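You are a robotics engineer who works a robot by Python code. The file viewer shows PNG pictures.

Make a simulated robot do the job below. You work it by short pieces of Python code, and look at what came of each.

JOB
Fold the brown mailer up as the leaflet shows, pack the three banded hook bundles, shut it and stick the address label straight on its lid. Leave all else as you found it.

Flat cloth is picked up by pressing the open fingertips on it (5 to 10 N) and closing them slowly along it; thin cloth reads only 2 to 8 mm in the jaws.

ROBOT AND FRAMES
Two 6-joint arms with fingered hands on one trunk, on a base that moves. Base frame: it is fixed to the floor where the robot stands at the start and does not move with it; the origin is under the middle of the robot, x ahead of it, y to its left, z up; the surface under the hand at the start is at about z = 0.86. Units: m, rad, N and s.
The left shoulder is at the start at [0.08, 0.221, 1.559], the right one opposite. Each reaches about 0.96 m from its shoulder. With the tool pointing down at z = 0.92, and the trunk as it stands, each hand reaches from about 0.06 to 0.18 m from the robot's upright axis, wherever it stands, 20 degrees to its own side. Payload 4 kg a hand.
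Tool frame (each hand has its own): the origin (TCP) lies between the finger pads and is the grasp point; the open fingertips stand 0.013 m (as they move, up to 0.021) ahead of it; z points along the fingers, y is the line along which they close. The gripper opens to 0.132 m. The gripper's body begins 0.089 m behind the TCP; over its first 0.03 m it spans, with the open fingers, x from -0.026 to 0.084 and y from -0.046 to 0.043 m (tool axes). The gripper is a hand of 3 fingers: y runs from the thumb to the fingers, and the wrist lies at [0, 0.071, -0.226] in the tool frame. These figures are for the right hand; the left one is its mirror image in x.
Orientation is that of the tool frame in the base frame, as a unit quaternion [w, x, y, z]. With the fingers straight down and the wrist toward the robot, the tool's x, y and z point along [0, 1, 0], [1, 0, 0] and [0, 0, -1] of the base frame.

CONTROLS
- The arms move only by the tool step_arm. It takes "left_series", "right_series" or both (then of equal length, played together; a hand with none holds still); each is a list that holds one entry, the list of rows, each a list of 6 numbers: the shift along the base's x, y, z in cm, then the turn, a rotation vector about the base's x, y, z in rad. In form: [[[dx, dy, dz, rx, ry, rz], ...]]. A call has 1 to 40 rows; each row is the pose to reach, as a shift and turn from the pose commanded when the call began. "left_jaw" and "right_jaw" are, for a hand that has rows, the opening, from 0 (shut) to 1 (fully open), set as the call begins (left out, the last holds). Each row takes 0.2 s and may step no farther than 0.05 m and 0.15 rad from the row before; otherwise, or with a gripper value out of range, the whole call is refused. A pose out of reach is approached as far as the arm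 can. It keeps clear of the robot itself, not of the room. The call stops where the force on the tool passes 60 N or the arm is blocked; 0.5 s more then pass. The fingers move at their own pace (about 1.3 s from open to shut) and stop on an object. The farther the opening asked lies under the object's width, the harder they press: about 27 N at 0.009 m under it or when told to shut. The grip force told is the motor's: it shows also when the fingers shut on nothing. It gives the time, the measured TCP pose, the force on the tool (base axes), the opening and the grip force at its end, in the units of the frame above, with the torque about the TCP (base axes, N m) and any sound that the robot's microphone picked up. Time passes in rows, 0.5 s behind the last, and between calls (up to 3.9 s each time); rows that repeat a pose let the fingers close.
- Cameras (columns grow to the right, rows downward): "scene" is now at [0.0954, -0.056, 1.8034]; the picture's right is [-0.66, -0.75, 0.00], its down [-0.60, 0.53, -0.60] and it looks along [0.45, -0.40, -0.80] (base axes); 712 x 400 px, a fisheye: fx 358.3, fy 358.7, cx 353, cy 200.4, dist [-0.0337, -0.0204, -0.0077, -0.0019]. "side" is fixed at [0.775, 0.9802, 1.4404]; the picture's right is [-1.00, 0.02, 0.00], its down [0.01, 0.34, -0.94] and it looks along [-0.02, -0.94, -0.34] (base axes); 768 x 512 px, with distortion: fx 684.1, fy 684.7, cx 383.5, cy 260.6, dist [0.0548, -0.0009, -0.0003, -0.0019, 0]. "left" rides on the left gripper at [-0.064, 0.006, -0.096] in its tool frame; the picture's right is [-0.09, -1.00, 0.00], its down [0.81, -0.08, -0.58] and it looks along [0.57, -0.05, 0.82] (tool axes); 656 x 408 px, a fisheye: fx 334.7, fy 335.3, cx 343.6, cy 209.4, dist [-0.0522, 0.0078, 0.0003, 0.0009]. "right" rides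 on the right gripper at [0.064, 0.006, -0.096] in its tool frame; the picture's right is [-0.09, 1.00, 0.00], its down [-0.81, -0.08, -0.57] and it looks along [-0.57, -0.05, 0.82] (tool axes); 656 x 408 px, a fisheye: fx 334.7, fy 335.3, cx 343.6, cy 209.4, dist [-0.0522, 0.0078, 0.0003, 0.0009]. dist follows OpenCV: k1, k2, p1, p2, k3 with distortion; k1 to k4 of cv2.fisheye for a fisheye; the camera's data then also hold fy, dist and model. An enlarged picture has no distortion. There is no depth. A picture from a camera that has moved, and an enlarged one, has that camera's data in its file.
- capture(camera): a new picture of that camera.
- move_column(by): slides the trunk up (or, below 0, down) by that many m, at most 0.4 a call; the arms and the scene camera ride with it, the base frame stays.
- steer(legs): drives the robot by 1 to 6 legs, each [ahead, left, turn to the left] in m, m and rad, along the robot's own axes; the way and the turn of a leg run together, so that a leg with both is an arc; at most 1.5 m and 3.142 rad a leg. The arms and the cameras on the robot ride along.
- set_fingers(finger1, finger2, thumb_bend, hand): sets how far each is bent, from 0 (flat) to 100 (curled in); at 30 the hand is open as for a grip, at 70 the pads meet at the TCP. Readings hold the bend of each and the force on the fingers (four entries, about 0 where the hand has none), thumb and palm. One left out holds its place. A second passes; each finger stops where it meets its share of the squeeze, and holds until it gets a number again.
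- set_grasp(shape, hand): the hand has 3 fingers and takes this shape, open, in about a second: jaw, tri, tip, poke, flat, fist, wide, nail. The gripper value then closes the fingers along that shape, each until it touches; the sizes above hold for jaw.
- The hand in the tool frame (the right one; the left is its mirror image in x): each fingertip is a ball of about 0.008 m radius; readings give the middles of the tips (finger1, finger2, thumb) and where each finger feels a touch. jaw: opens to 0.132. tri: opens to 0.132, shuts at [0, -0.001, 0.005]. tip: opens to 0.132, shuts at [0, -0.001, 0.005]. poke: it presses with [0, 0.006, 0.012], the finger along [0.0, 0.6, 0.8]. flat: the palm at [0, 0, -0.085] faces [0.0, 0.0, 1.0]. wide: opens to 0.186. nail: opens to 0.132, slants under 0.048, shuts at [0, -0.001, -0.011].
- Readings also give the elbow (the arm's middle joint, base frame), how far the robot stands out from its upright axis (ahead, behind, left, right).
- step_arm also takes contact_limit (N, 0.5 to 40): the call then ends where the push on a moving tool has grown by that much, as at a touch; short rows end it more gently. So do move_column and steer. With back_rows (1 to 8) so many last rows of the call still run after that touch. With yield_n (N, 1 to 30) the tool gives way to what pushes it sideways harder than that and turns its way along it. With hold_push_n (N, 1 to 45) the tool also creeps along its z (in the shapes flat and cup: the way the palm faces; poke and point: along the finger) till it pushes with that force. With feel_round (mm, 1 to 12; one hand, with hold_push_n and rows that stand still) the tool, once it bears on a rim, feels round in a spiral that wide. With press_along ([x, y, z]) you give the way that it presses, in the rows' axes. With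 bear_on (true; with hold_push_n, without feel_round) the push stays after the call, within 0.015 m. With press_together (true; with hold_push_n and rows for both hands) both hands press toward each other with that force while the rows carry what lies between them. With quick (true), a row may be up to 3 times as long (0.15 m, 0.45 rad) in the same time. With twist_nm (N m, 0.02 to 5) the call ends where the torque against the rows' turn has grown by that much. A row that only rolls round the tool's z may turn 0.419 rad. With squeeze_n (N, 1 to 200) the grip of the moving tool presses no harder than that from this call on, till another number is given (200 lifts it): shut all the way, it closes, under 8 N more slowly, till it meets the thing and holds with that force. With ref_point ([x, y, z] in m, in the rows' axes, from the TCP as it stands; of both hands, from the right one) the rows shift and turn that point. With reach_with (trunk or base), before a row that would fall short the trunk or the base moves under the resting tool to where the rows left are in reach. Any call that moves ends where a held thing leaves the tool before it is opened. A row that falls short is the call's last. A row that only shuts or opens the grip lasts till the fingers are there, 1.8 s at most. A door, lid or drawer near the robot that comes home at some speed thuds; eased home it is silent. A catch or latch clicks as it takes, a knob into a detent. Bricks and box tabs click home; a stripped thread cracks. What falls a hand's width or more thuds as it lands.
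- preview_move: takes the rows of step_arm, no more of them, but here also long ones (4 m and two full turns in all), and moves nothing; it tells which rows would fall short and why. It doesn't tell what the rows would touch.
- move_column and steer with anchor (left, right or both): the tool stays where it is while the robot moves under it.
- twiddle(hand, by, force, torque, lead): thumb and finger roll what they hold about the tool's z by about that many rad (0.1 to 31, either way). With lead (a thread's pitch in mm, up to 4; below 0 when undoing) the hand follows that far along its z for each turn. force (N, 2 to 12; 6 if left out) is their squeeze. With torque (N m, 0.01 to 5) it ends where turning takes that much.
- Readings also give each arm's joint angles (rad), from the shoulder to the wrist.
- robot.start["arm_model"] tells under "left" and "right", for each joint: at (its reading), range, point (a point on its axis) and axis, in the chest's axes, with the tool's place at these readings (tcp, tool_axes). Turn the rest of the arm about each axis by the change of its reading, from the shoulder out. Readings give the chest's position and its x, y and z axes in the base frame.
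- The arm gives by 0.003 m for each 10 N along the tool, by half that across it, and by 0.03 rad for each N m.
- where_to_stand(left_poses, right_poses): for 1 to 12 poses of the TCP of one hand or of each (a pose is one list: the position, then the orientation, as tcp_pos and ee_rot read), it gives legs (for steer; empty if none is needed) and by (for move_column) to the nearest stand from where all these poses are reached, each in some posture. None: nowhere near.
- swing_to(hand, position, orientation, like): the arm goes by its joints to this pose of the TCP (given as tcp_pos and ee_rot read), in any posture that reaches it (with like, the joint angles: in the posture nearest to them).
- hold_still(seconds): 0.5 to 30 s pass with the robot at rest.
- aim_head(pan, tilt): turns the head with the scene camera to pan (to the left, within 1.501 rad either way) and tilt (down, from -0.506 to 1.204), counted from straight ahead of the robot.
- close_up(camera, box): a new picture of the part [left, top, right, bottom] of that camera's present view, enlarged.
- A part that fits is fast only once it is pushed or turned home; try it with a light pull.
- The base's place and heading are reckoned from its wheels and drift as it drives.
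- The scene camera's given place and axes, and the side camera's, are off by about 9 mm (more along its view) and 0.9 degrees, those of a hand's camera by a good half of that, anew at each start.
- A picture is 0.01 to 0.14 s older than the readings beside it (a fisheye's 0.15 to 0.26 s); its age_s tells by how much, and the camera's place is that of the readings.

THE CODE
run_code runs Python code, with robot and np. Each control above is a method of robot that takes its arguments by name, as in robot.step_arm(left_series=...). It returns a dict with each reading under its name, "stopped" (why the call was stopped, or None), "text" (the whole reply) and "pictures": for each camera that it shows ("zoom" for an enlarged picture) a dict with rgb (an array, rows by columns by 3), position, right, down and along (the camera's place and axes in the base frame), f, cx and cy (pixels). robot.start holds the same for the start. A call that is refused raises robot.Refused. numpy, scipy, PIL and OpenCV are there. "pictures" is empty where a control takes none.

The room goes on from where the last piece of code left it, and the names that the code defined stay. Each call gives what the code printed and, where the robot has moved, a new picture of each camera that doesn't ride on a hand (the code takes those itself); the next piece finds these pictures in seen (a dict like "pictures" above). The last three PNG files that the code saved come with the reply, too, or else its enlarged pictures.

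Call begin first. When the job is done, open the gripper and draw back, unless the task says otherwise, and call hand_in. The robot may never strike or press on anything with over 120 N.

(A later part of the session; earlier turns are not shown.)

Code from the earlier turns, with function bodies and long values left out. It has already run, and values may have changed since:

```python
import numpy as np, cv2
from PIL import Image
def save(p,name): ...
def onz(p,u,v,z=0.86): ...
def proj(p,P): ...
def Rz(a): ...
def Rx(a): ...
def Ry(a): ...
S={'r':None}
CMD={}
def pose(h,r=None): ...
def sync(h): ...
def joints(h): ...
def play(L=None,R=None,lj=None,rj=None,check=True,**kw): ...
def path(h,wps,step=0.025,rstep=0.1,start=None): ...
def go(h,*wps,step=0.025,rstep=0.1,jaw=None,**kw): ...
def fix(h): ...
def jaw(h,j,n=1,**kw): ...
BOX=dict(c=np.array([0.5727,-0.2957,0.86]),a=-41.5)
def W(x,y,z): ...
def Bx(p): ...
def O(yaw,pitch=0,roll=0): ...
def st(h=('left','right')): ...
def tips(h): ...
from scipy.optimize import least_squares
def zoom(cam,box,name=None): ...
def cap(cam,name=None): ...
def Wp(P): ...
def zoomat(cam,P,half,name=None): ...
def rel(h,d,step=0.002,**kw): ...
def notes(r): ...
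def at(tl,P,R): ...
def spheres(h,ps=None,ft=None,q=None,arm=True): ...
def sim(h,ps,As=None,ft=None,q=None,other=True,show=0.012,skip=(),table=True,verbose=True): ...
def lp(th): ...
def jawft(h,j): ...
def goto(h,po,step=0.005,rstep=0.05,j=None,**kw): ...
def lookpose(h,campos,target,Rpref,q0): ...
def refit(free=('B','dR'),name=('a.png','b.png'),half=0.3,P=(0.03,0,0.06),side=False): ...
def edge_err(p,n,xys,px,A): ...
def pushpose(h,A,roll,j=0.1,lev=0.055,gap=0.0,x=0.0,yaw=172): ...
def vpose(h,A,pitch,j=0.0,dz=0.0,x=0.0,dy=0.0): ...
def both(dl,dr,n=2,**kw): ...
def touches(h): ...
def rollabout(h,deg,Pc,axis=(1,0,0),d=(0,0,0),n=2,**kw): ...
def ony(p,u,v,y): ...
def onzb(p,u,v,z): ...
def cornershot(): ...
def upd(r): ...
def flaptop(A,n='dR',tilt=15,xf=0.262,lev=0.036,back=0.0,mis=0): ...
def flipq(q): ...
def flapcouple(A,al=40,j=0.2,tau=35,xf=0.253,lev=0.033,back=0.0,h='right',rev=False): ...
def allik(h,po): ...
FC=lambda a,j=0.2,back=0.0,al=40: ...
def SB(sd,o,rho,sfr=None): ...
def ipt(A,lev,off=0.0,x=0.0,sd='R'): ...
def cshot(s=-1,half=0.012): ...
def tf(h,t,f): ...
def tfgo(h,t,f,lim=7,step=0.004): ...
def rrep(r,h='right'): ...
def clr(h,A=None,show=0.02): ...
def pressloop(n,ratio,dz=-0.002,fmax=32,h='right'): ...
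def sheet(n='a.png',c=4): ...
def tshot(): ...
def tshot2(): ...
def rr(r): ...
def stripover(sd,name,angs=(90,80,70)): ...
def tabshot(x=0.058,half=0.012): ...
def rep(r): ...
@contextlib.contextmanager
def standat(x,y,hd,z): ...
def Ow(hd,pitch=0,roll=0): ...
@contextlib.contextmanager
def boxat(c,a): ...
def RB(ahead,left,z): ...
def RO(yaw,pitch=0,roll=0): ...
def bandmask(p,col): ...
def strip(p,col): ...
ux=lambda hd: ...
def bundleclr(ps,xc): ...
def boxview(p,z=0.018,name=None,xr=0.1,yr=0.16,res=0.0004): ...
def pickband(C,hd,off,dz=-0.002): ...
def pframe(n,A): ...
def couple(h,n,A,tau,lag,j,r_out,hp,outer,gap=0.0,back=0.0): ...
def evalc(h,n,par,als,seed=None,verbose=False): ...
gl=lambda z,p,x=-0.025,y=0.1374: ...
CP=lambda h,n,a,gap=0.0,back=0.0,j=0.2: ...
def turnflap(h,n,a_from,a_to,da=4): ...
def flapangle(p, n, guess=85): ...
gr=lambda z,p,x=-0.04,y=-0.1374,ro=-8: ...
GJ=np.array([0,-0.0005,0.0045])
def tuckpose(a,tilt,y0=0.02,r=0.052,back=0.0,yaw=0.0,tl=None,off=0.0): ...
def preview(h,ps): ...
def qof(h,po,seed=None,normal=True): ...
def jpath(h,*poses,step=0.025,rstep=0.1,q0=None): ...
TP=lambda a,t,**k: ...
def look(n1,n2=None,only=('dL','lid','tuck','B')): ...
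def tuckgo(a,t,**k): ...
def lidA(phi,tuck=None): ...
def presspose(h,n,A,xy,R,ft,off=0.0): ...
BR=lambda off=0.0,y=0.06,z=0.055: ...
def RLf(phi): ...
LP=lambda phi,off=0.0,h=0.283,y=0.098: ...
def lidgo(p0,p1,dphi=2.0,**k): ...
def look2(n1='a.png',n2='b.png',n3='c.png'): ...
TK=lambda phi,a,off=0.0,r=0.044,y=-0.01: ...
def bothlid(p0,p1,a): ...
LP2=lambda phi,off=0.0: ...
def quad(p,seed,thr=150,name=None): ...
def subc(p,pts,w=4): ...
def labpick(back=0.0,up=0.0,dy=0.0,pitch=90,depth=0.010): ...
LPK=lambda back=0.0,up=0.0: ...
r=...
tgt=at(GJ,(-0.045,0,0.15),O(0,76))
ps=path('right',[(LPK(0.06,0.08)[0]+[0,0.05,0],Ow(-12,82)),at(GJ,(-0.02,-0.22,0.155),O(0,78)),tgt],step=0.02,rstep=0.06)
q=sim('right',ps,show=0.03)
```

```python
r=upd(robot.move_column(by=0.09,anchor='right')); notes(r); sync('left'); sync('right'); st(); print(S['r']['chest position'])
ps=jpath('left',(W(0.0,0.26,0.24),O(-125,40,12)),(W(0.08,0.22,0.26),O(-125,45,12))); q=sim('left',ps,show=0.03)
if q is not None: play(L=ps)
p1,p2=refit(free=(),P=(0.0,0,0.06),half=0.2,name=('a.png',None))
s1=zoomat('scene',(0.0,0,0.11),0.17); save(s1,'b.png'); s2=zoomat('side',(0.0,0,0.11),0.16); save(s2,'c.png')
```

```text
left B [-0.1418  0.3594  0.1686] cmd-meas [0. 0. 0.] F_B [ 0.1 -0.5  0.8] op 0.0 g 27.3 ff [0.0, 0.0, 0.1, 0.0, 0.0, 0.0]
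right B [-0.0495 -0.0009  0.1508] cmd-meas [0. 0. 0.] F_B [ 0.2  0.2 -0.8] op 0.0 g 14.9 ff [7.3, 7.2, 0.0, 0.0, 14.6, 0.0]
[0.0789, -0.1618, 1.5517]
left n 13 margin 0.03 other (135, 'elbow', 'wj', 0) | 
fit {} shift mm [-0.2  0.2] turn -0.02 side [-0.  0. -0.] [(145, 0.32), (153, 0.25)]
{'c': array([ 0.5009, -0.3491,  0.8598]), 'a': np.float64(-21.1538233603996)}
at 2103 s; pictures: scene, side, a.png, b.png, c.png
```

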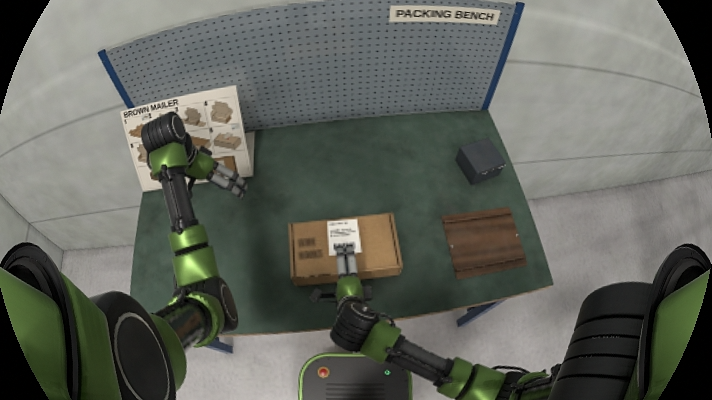

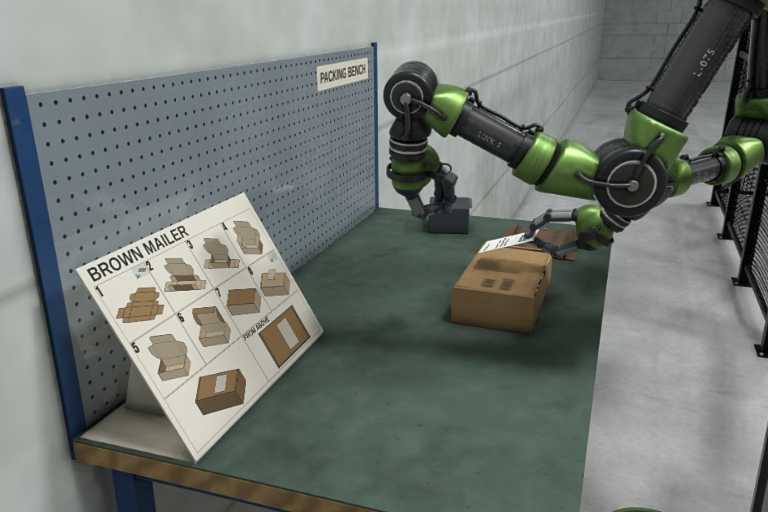

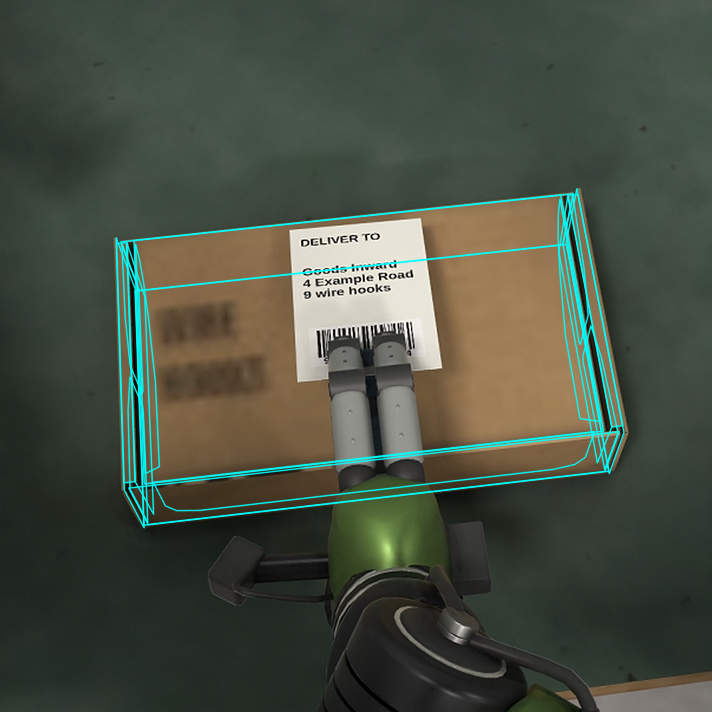

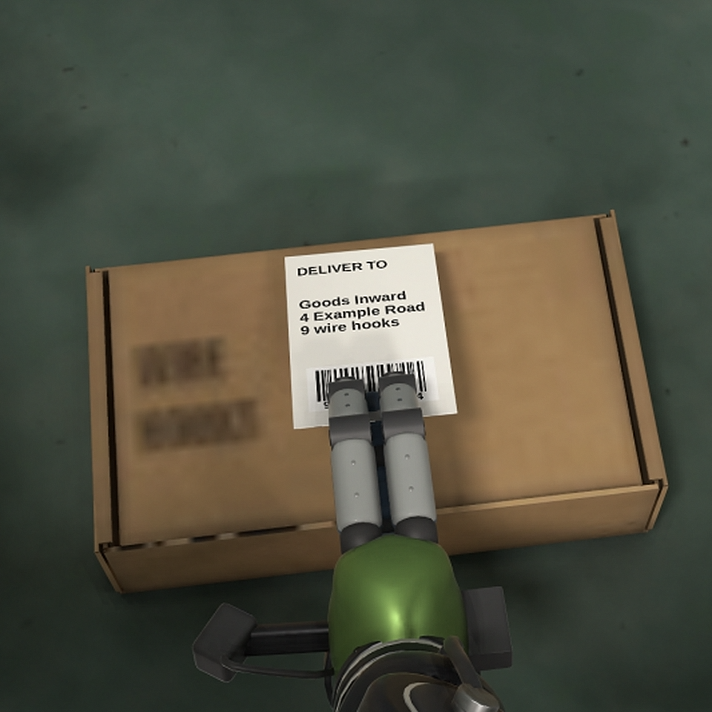

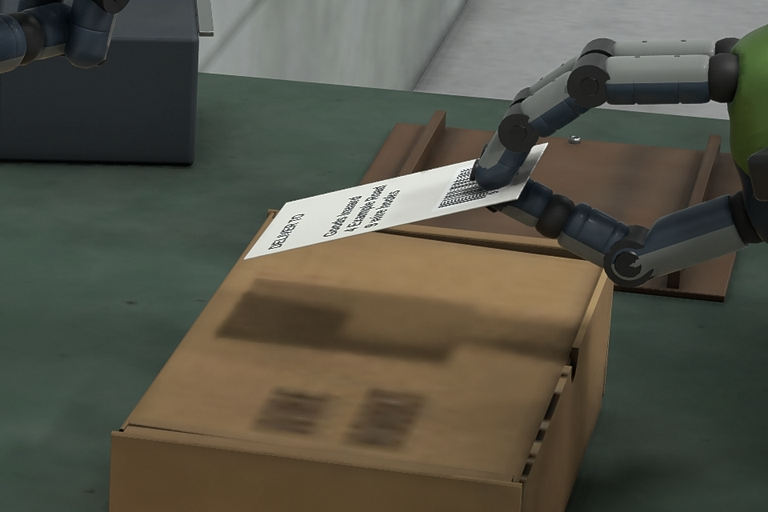

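```python
def fitlabel(views,x0,size=None):
    # label frame in box coordinates: centre, yaw, tilt (far end down), roll ; corners: far-left, far-right, near-right, near-left
    def corners(x):
        L_,W_=(x[6],x[7]) if size is None else size; R=Rz(x[3])@Ry(x[4])@Rx(x[5])
        return np.array([[L_/2,W_/2,0],[L_/2,-W_/2,0],[-L_/2,-W_/2,0],[-L_/2,W_/2,0]])@R.T+x[:3]
    f=lambda x:np.concatenate([(proj(p,Wp(corners(x)))-uv).ravel() for p,uv in views])
    r=least_squares(f,np.r_[x0,[0.114,0.076]] if size is None else x0,x_scale=[1e-3]*3+[1]*3+([1e-3]*2 if size is None else [])); print('label',np.round(r.x,4),'res',np.round(np.abs(r.fun).max(),1)); return r.x,corners(r.x)
c1_=subc(s1,[(285,257),(433,243),(457,414),(294,429)]); c2_=np.array([(245,259),(286,202),(548,144),(517,199.5)],float)
xl,LCb=fitlabel([(s1,c1_),(s2,c2_)],[0,0,0.135,0,18,0]); print(LCb)
print(Ry(10)@[1,0,0])
# box top corners as seen in the same scene picture
for nm,uv in (('back-left',(87,267)),('back-right',(614,210)),('front-right',(668,485)),('front-left',(95,551))): print(nm,Bx(onz(s1,*uv,0.8598+0.078)))
for nm,uv in (('lid back-left',(109,270)),('lid back-right',(594,218))): print(nm,Bx(onz(s1,*uv,0.8598+0.078)))
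for nm,uv in (('lid front-left',(120,544)),('lid front-right',(641,486))): print(nm,Bx(onz(s1,*uv,0.8598+0.074)))
print(tips('right'))
```

```text
label [-0.0027 -0.0015  0.1341 -1.0246 19.295  -0.277   0.1135  0.0759] res 0.9
[[ 0.0515  0.0355  0.1152]
 [ 0.0503 -0.0404  0.1155]
 [-0.0568 -0.0385  0.153 ]
 [-0.0556  0.0374  0.1527]]
[ 0.9848  0.     -0.1736]
back-left [0.0765 0.141  0.078 ]
back-right [ 0.0771 -0.1428  0.078 ]
front-right [-0.0784 -0.143   0.078 ]
front-left [-0.0784  0.1414  0.078 ]
lid back-left [0.0734 0.1295 0.078 ]
lid back-right [ 0.0736 -0.1312  0.078 ]
lid front-left [-0.075   0.1297  0.074 ]
lid front-right [-0.076  -0.1302  0.074 ]
[[-0.0431  0.0105  0.1542]
 [-0.0428 -0.0127  0.1547]
 [-0.0475 -0.0016  0.1435]]
at 2103 s; pictures: none, as the robot has not moved
```

```python
def label_in_tool(x):
    p,R=pose('right'); Rl=Rz(BOX['a'])@Rz(x[3])@Ry(x[4])@Rx(x[5]); far=Wp((x[:3]+Rz(x[3])@Ry(x[4])@[0.057,0,0])[None])[0]
    return R.T@(far-p),R.T@Rl
LFt,LRt=label_in_tool(xl); print(LFt)
FAR=np.array([0.0562,-0.0008,0.0778])
def LAY(tilt,up=0.0,d=(0,0,0),yaw=0.05):
    R=Rz(BOX['a'])@Rz(yaw)@Ry(tilt)@LRt.T; return Wp((FAR+[0,0,up]+np.array(d))[None])[0]-R@LFt,R
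ftS=np.array(S['r']['right_fingertips'])
for t in(19,21,23,25,27,30):
    print(t,np.round(Bx(LAY(t)[0]),3),end=' '); sim('right',[LAY(t)],ft=ftS,show=0.02)
# left pin
ftL=jawft('left',0.0)
for R_ in(O(-120,25,10),O(-140,20,5),O(-110,25,0),O(-150,15,0)):
    Rb=Rz(-BOX['a'])@R_; tp=ftL@Rb.T; i=int(np.argmin(tp[:,2])); P=np.array([0.046,0,0.0778+0.003+0.0085])
    po=(Wp((P-tp[i])[None])[0],R_); print(i,np.round(P-tp[i]+tp,4).tolist()); sim('left',[po],ft=ftL,q=qof('left',po),show=0.02,other=spheres('right',LAY(24)))
```

```text
[-0.0009 -0.0101  0.1059]
19 [-0.044 -0.001  0.113] right n 1 margin 0.84 other (181, 'wj', 'elbow', 0) | F/t_mid:4@0 F/t_prox:2@0 lid/t_mid:8@0 lid/t_prox:7@0 lid/t_tip:17@0 tuck/t_mid:9@0 tuck/t_prox:8@0
21 [-0.043 -0.001  0.117] right n 1 margin 0.81 other (175, 'wj', 'elbow', 0) | F/t_mid:8@0 F/t_prox:6@0 lid/t_mid:12@0 lid/t_prox:11@0 tuck/t_mid:14@0 tuck/t_prox:12@0
23 [-0.041 -0.001  0.12 ] right n 1 margin 0.78 other (169, 'wj', 'elbow', 0) | F/t_mid:12@0 F/t_prox:10@0 lid/t_mid:17@0 lid/t_prox:15@0 tuck/t_mid:18@0 tuck/t_prox:16@0
25 [-0.04  -0.001  0.123] right n 1 margin 0.76 other (164, 'wj', 'elbow', 0) | F/t_mid:17@0 F/t_prox:15@0 lid/t_prox:19@0
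27 [-0.038 -0.001  0.127] right n 1 margin 0.74 other (160, 'wj', 'elbow', 0) | F/t_prox:20@0
30 [-0.036 -0.001  0.132] right n 1 margin 0.71 other (154, 'wj', 'elbow', 0) | 
2 [[0.0276, -0.0086, 0.0937], [0.0489, -0.0189, 0.0975], [0.046, 0.0, 0.0893]]
left n 1 margin 0.46 other (37, 'f_prox', 'f_tip', 0) | lid/f_tip:9@0 lid/t_mid:11@0 lid/t_tip:4@0
2 [[0.0256, -0.0016, 0.0932], [0.0415, -0.0195, 0.0952], [0.046, 0.0, 0.0893]]
left n 1 margin 0.51 other (35, 'f_prox', 'f_tip', 0) | B/t_mid:20@0 lid/f_tip:9@0 lid/t_mid:12@0 lid/t_tip:4@0
2 [[0.0293, -0.0108, 0.0956], [0.0519, -0.019, 0.0956], [0.046, 0.0, 0.0893]]
left n 1 margin 0.30 other (44, 'f_mid', 'f_tip', 0) | lid/f_tip:10@0 lid/t_mid:11@0 lid/t_tip:4@0
2 [[0.0256, 0.0021, 0.0927], [0.0376, -0.0187, 0.0927], [0.046, 0.0, 0.0893]]
left n 1 margin 0.53 other (33, 'f_prox', 'f_tip', 0) | B/t_mid:20@0 lid/f_tip:8@0 lid/t_mid:13@0 lid/t_tip:4@0
at 2103 s; pictures: none, as the robot has not moved
```

```python
go('right',LAY(21,0.015),step=0.006); fix('right'); go('right',LAY(21,0.006),step=0.003); st('right')
def measlabel(pred,n1='a.png',n2='b.png',use2=(0,1,2,3)):
    s1=zoomat('scene',(0.0,0,0.09),0.17); s2=zoomat('side',(0.0,0,0.10),0.12); V=[]
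    for s,nm in((s1,n1),(s2,n2)):
        uv=proj(s,Wp(pred)); c=subc(s,uv,w=7); im=np.asarray(s['rgb']).astype(np.uint8).copy()
        for a,b in zip(uv,c): cv2.circle(im,(int(a[0]),int(a[1])),6,(255,0,0),1); cv2.circle(im,(int(round(b[0])),int(round(b[1]))),2,(0,255,0),-1)
        if nm: Image.fromarray(im).save(nm)
        V.append((s,c))
    return V
def predlabel():
    p,R=pose('right'); Rl=R@LRt; far=p+R@LFt
    return np.array([Bx(far+Rl@v) for v in([0,0.038,0],[0,-0.038,0],[-0.114,-0.038,0],[-0.114,0.038,0])])
pr_=predlabel(); print(pr_); V=measlabel(pr_); xl,LCb=fitlabel(V,[0,0,0.105,0,21,0],size=(0.114,0.076)); print(LCb)
```

```text
right B [-0.0421 -0.0012  0.1222] cmd-meas [-0.0007 -0.0002  0.0003] F_B [ 0.3  0.1 -0.5] op 0.0 g 14.6 ff [7.3, 7.3, 0.0, 0.1, 14.6, 0.0]
[[ 0.0571  0.0371  0.0838]
 [ 0.057  -0.0389  0.0839]
 [-0.0496 -0.0387  0.1243]
 [-0.0495  0.0373  0.1243]]
label [ 0.0033 -0.001   0.105  -0.0602 21.1858 -0.1409] res 0.6
[[ 0.0565  0.0369  0.0843]
 [ 0.0565 -0.0391  0.0845]
 [-0.0498 -0.039   0.1257]
 [-0.0498  0.037   0.1255]]
at 2105 s; pictures: scene, side, a.png, b.png
```

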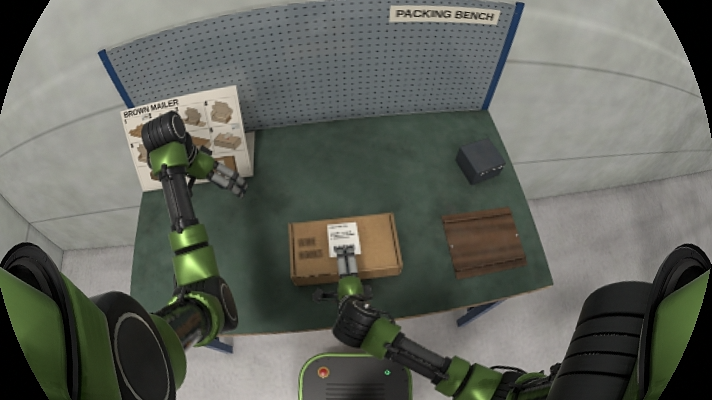

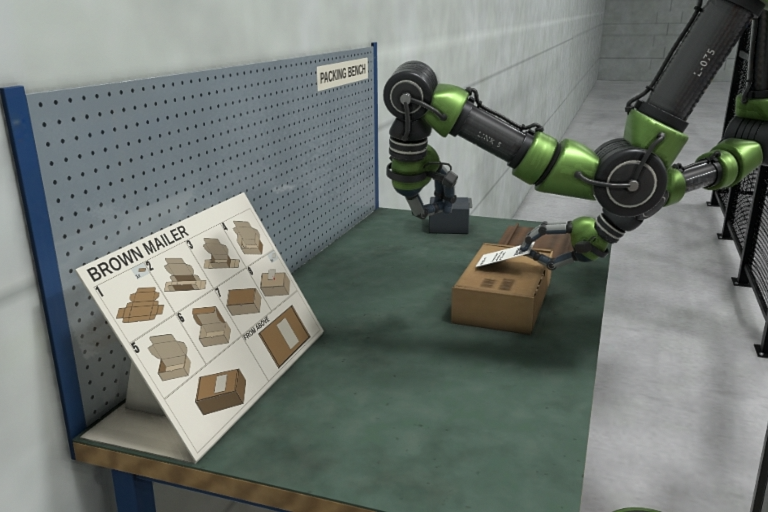

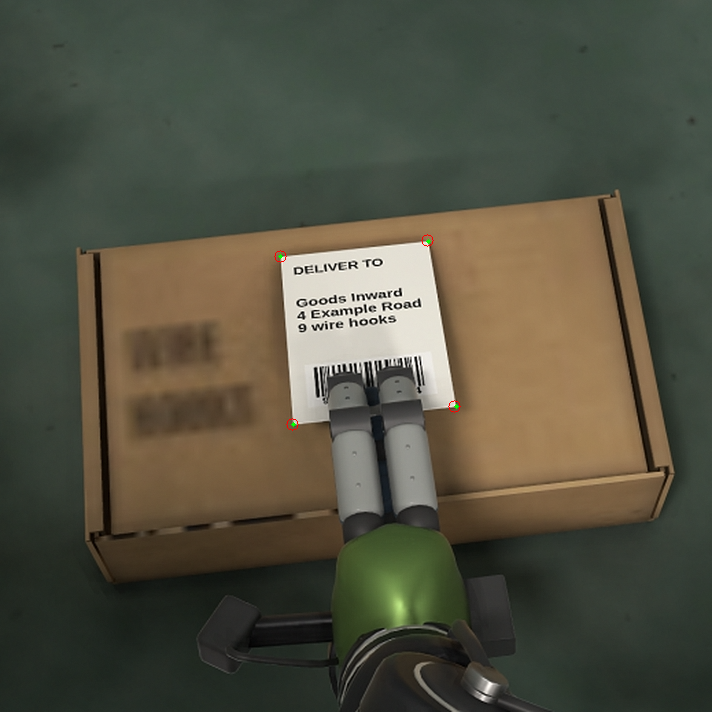

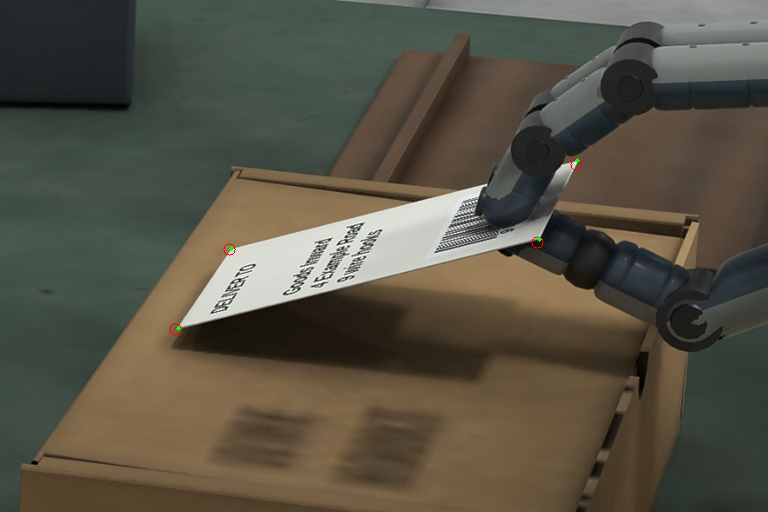

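```python
go('right',LAY(21,-0.002,d=(-0.0003,0,0)),step=0.0015,contact_limit=3); st('right')
V=measlabel(predlabel()); xl,LCb=fitlabel(V,[0,0,0.10,0,21,0],size=(0.114,0.076)); print(LCb)
RP=O(-105,25,5); ftP=jawft('left',0.5)
PIN=lambda up=0.0,P=None: at(ftP[2],(np.array([0.0525,0.0,0.0885]) if P is None else np.array(P))+[0,0,up],RP)
ps=jpath('left',PIN(0.08)); ps+=path('left',[PIN(0.015)],start=ps[-1],step=0.012); q=sim('left',ps,ft=ftP,show=0.03)
sim('left',[PIN()],ft=ftP,q=q,show=0.03)
```

```text
right B [-0.0431 -0.0018  0.1152] cmd-meas [-0.      0.0004 -0.0007] F_B [ 0.3 -0.3 -0.7] op 0.0 g 15.0 ff [7.3, 6.4, 0.0, 0.0, 13.6, 0.0]
label [ 0.003  -0.0015  0.0969 -0.0154 20.0916 -0.3632] res 1.1
[[ 0.0565  0.0364  0.0771]
 [ 0.0566 -0.0396  0.0776]
 [-0.0505 -0.0395  0.1167]
 [-0.0506  0.0365  0.1163]]
left n 19 margin 0.02 other (50, 'elbow', 'wj', 18) | B/t_tip:26@18 lid/t_mid:29@18 lid/t_tip:18@18
left n 1 margin 0.28 other (40, 'cam', 'f_prox', 0) | B/t_mid:22@0 B/t_tip:16@0 lid/t_mid:14@0 lid/t_tip:3@0
at 2107 s; pictures: scene, side, a.png, b.png
```

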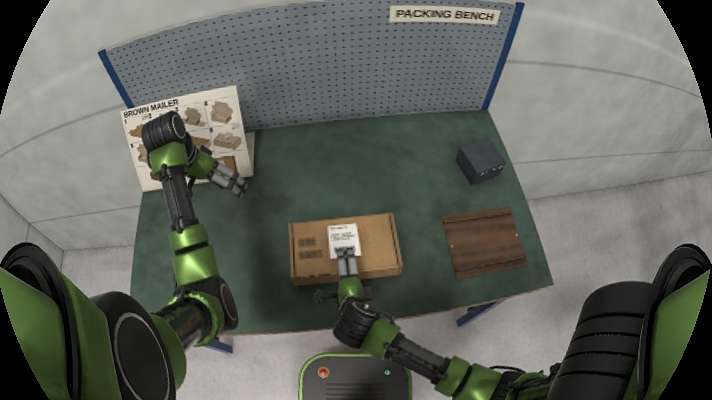

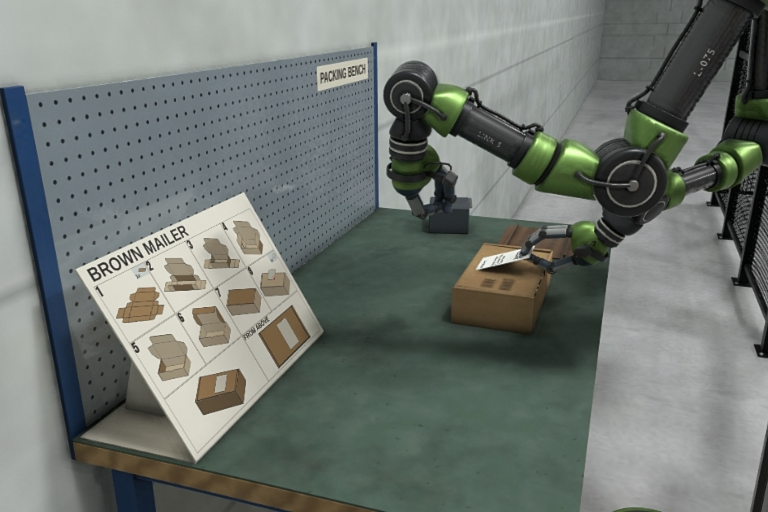

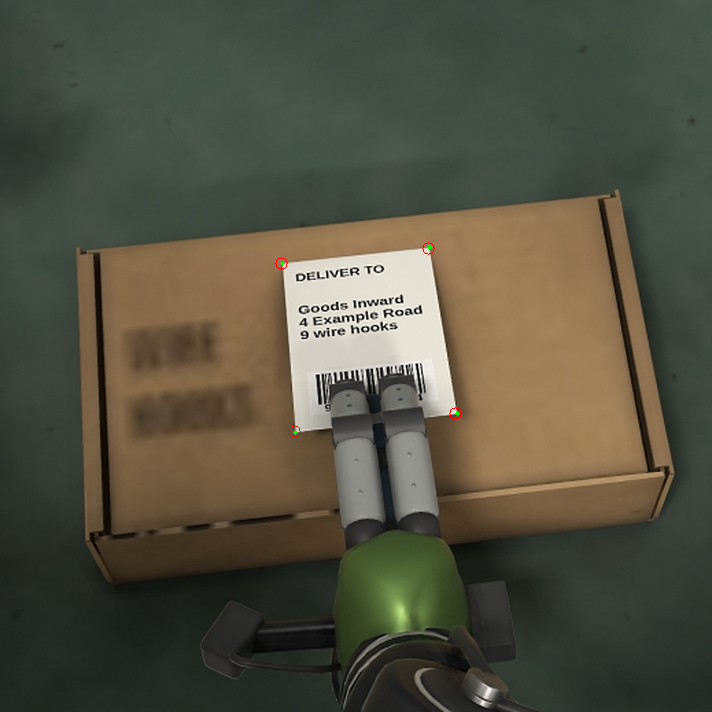

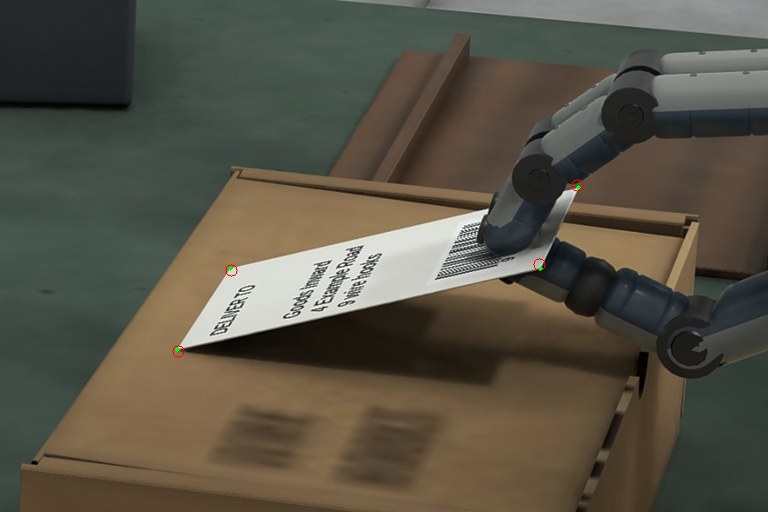

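```python
play(L=ps,lj=0.5); fix('left'); ftP=np.array(S['r']['left_fingertips']); print(tips('left'))
go('left',PIN(0.005),step=0.003); fix('left'); print(tips('left')[2])
r=go('left',PIN(-0.002),step=0.001,contact_limit=1.8); st(); print(tips('left')[2])
save(zoomat('scene',(0.0,0,0.09),0.15),'a.png'); save(zoomat('side',(0.0,0,0.10),0.12),'b.png'); cap('left','c.png')
p0,R0=CMD['right']; sim('right',[(p0+Rz(BOX['a'])@[-0.035,0,0.012],R0)],show=0.02)
```

```text
[[ 0.0197 -0.0722  0.1351]
 [ 0.0429 -0.0772  0.1379]
 [ 0.053  -0.0007  0.1027]]
[0.053  0.0001 0.0931]
STOP stopped in row 5 (left hand): the force on the tool changed by as much as was asked; the commanded pose now lies on the row's line, as far along as the tool got
left B [ 0.042  -0.0354  0.1137] cmd-meas [0. 0. 0.] F_B [0.  0.8 0.1] op 0.0658 g 0.0 ff [0.0, 0.0, 0.0, 0.0, 0.3, 0.0]
right B [-0.0431 -0.0026  0.1144] cmd-meas [-0.      0.0011  0.0001] F_B [-0.6  0.6 -0.8] op 0.0 g 15.5 ff [7.7, 6.0, 0.1, 0.0, 13.5, 0.0]
[0.0529 0.0002 0.0915]
right n 1 margin 0.73 other (57, 'f_mid', 'cam', 0) |
at 2115 s; pictures: scene, side, a.png, b.png, c.png
```

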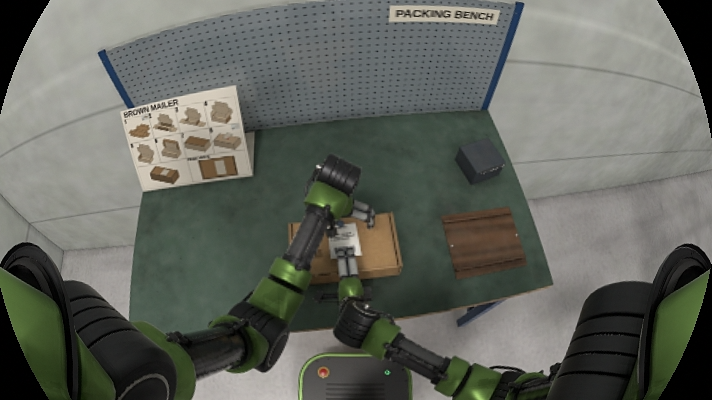

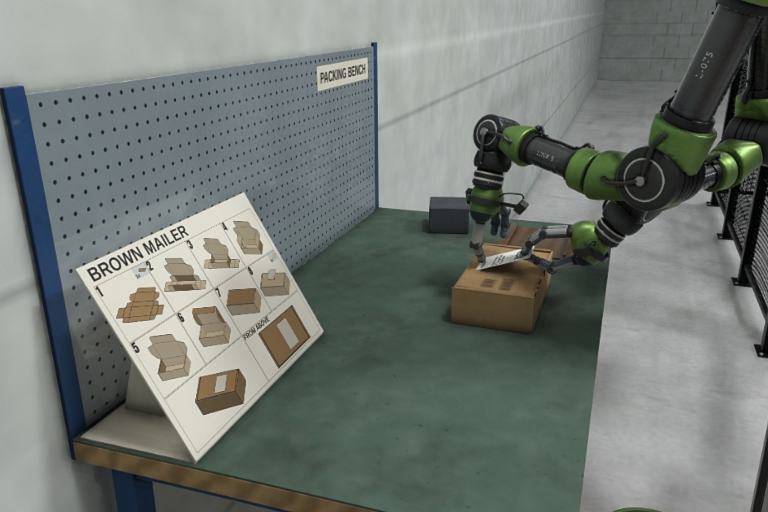

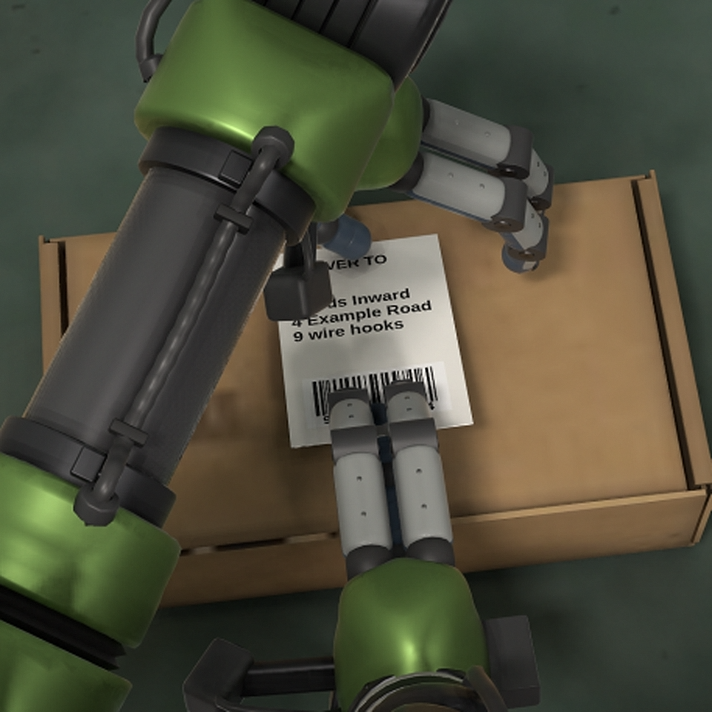

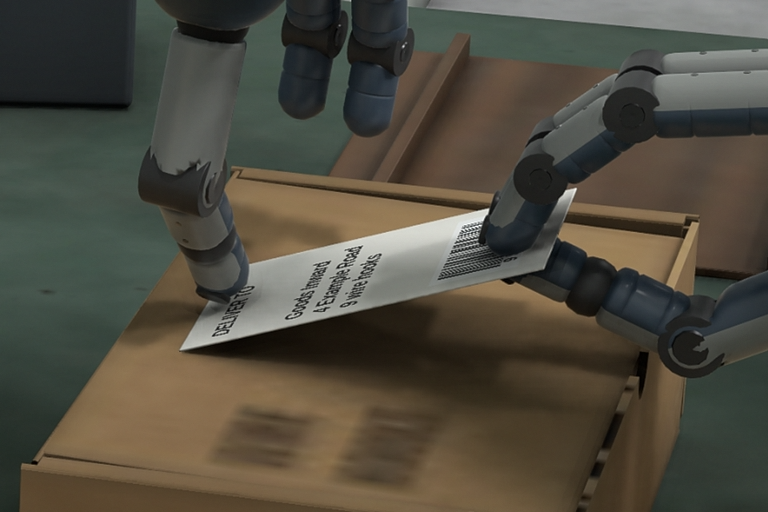

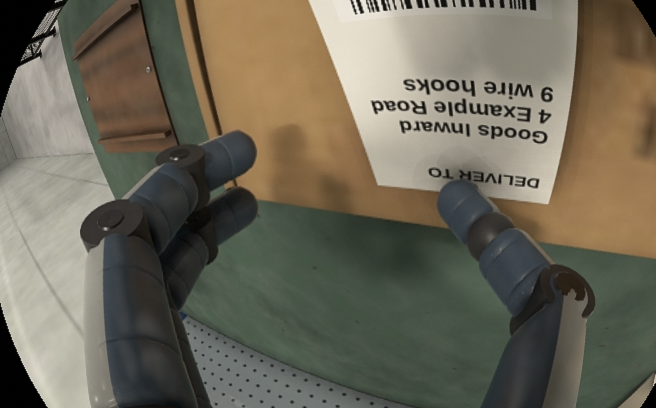

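```python
for k in range(4):
    rel('left',[0,0,-0.0006]); f=S['r']['left finger forces'] if 'left finger forces' in S['r'] else None; st('left')
    ff=[v for k_,v in S['r'].items() if 'left' in k_ and 'finger forces' in k_]
    if ff and ff[0][4]>1.2: break
print(tips('left')[2])
r=upd(robot.set_fingers(finger1=62,finger2=62,hand='right')); notes(r); st(); print(S['r']['right_fingertips'],S['r']['right_bend'])
save(zoomat('scene',(0.0,0,0.09),0.15),'a.png'); save(zoomat('side',(0.0,0,0.10),0.12),'b.png')
```

```text
left B [ 0.042  -0.0353  0.1134] cmd-meas [ 0.     -0.0001 -0.0003] F_B [-0.   0.3  2.8] op 0.0659 g 0.0 ff [0.0, 0.1, 0.0, 0.0, 2.6, 0.1]
[0.0529 0.0003 0.0913]
left B [ 0.0422 -0.0354  0.1133] cmd-meas [-0.0001  0.0001 -0.0002] F_B [-0.1 -0.4  3.3] op 0.0658 g 0.1 ff [0.0, 0.1, 0.1, 0.0, 3.0, 0.0]
right B [-0.0433 -0.0024  0.1144] cmd-meas [0.0001 0.001  0.0001] F_B [ 0.2  0.2 -0.3] op 0.0143 g 0.1 ff [0.1, 0.1, 0.1, 0.0, 0.3, 0.1]
[[0.0126, 0.0194, 0.0059], [-0.0127, 0.0189, 0.0061], [0.0001, -0.007, 0.0043]] [63.0, 63.0, 71.0]
at 2117 s; pictures: scene, side, a.png, b.png
```

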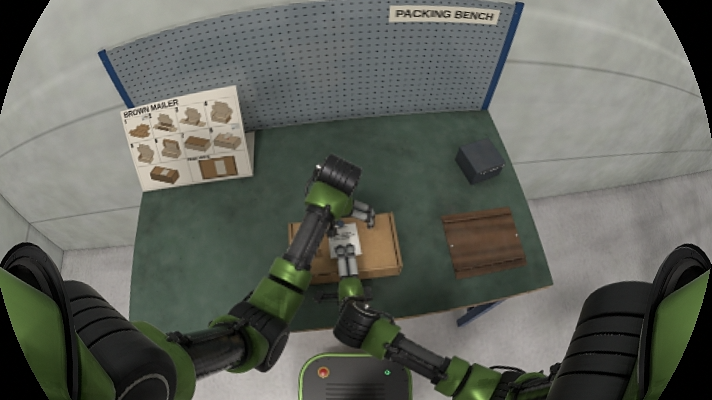

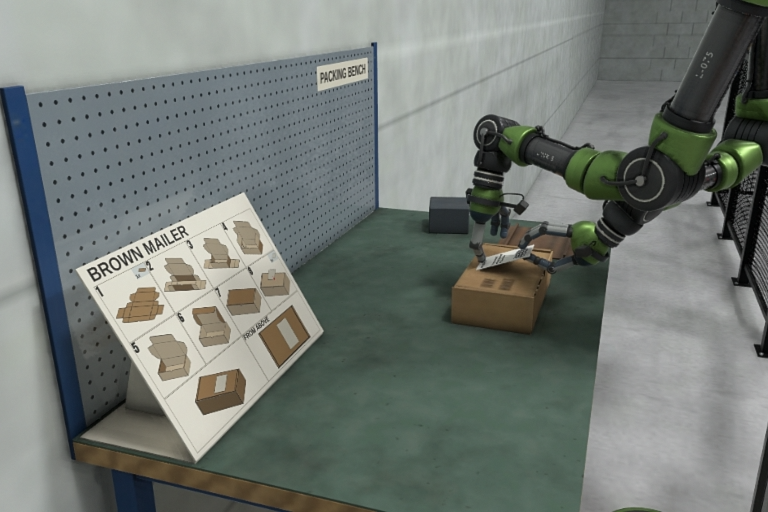

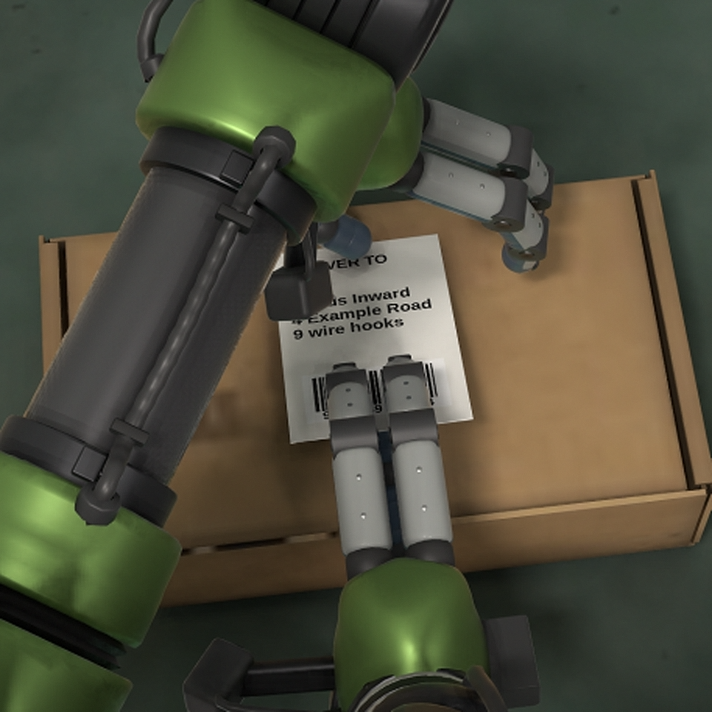

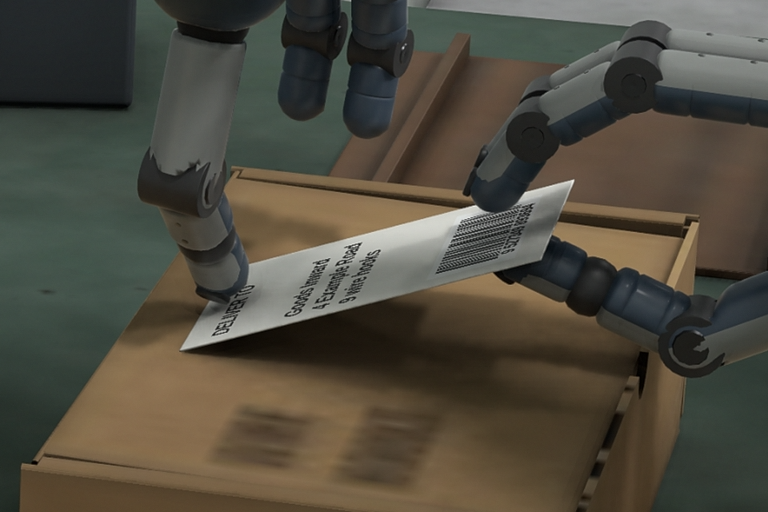

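```python
p0,R0=CMD['right']; B_=Rz(BOX['a'])
goto('right',(p0+B_@[-0.010,0.0008,0.003],R0),step=0.002); st()
save(zoomat('side',(0.0,0,0.10),0.12),'a.png')
goto('right',(p0+B_@[-0.032,0.0008,0.002],R0),step=0.002); st()
save(zoomat('scene',(0.0,0,0.09),0.15),'b.png'); save(zoomat('side',(0.0,0,0.10),0.12),'c.png')
```

```text
left B [ 0.0408 -0.0364  0.1135] cmd-meas [ 0.0012  0.001  -0.0004] F_B [ 0.  -0.9  0.9] op 0.0661 g 0.1 ff [0.0, 0.1, 0.0, 0.0, 1.2, 0.0]
right B [-0.0536 -0.0004  0.1178] cmd-meas [ 0.0005 -0.0002 -0.0003] F_B [-0.  -0.4  0. ] op 0.0142 g 0.2 ff [0.1, 0.1, 0.0, 0.0, 0.1, 0.0]
left B [ 0.0408 -0.0365  0.1132] cmd-meas [ 0.0013  0.0011 -0.0001] F_B [-0.2 -0.3 -0.4] op 0.0657 g 0.1 ff [0.1, 0.0, 0.0, 0.0, 0.0, 0.0]
right B [-0.0737  0.002   0.1161] cmd-meas [-0.0014 -0.0026  0.0004] F_B [-0.2 -0.7  0. ] op 0.015 g 0.0 ff [0.1, 0.1, 0.0, 0.1, 0.0, 0.0]
at 2121 s; pictures: scene, side, a.png, b.png, c.png
```

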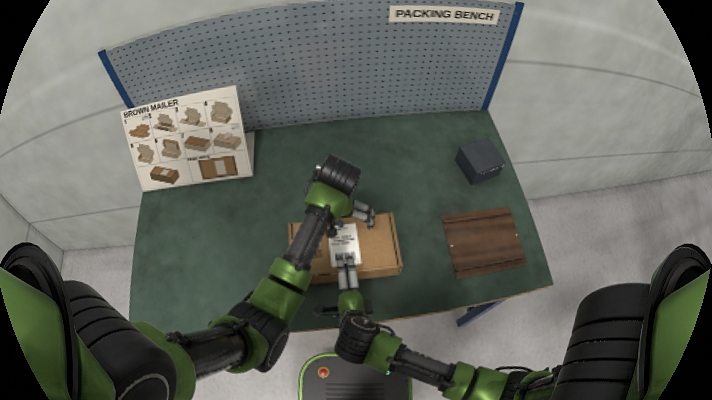

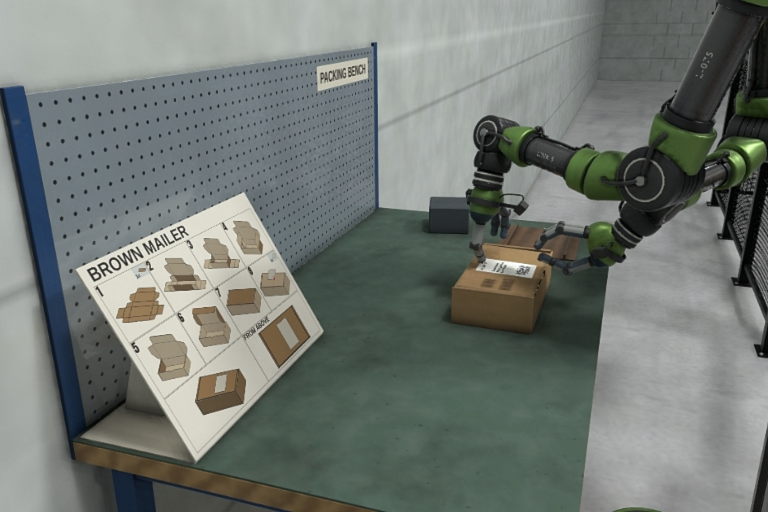

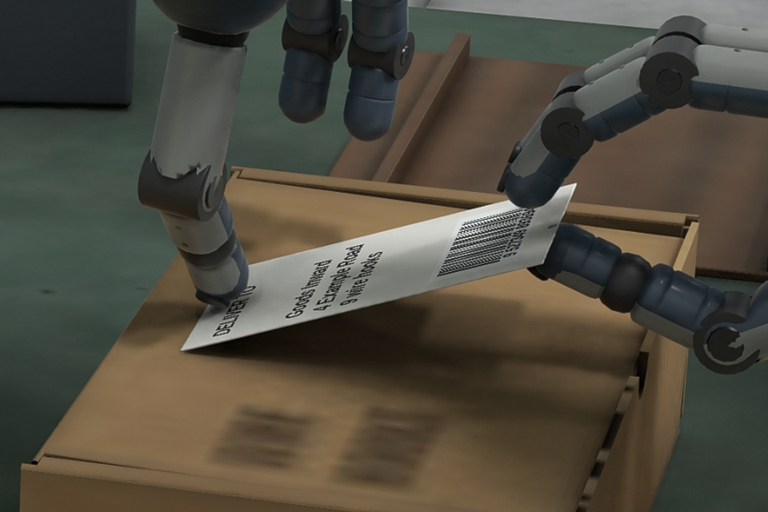

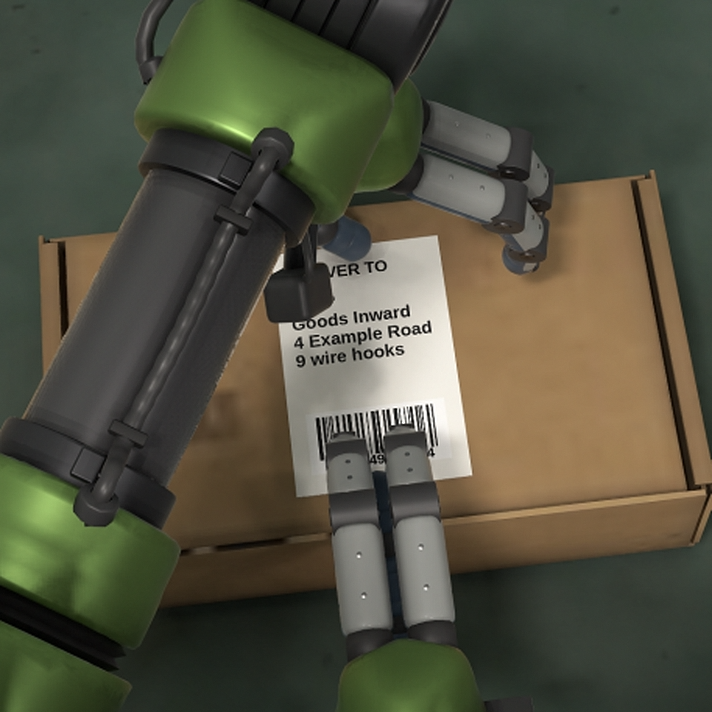

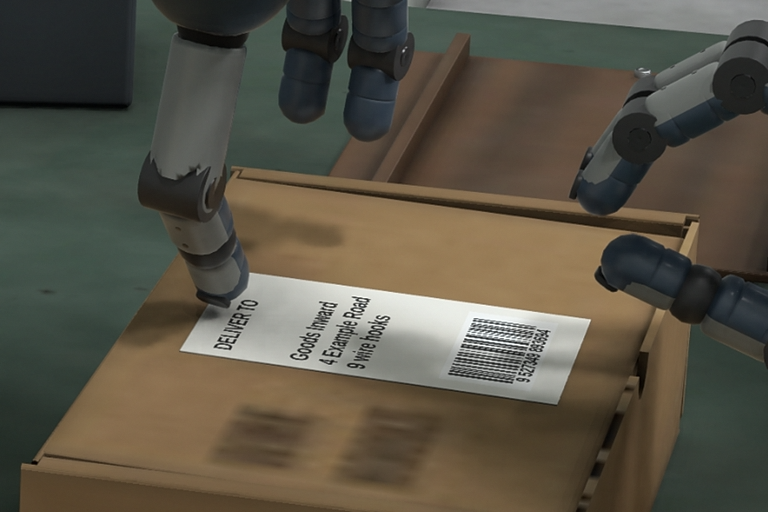

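```python
p0,R0=CMD['right']
ps=path('right',[(p0+B_@[-0.01,-0.03,0.03],O(10,62,8))],step=0.015); ps+=jpath('right',(W(-0.10,-0.25,0.17),O(70,35,0)),q0=qof('right',ps[-1],joints('right')))
q=sim('right',ps,show=0.03); preview('right',ps[::2])
if q is not None: play(R=ps)
goto('left',PIN(0.03),step=0.008)
ps=jpath('left',(W(0.04,0.20,0.20),O(-115,35,8))); q=sim('left',ps,show=0.03)
if q is not None: play(L=ps)
def flatcheck(n1='a.png',n2='b.png'):
    pred=np.array([[0.056,0.037,0.0775],[0.056,-0.039,0.0775],[-0.058,-0.039,0.0745],[-0.058,0.037,0.0745]])
    V=measlabel(pred,n1,n2); x,Cn=fitlabel(V,[0,0,0.076,0,-1.5,0],size=(0.114,0.076)); print(Cn); return V
V=flatcheck()
```

```text
right n 18 margin 0.09 other (35, 'f_tip', 'f_mid', 7) | F/t_mid:28@0 F/t_tip:29@0
every row is in reach
right fingertips at the last pose, as now bent (base frame): [[0.342, -0.512, 1.031], [0.359, -0.529, 1.032], [0.334, -0.537, 1.017]]
left n 10 margin 0.16 other (196, 'f_mid', 'f_mid', 0) | 
label [-0.0007 -0.0021  0.0754  0.6928 -1.8016 -0.0661] res 0.2
[[ 0.0558  0.0366  0.0771]
 [ 0.0567 -0.0394  0.0772]
 [-0.0572 -0.0408  0.0736]
 [-0.0581  0.0352  0.0735]]
at 2129 s; pictures: scene, side, a.png, b.png
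```

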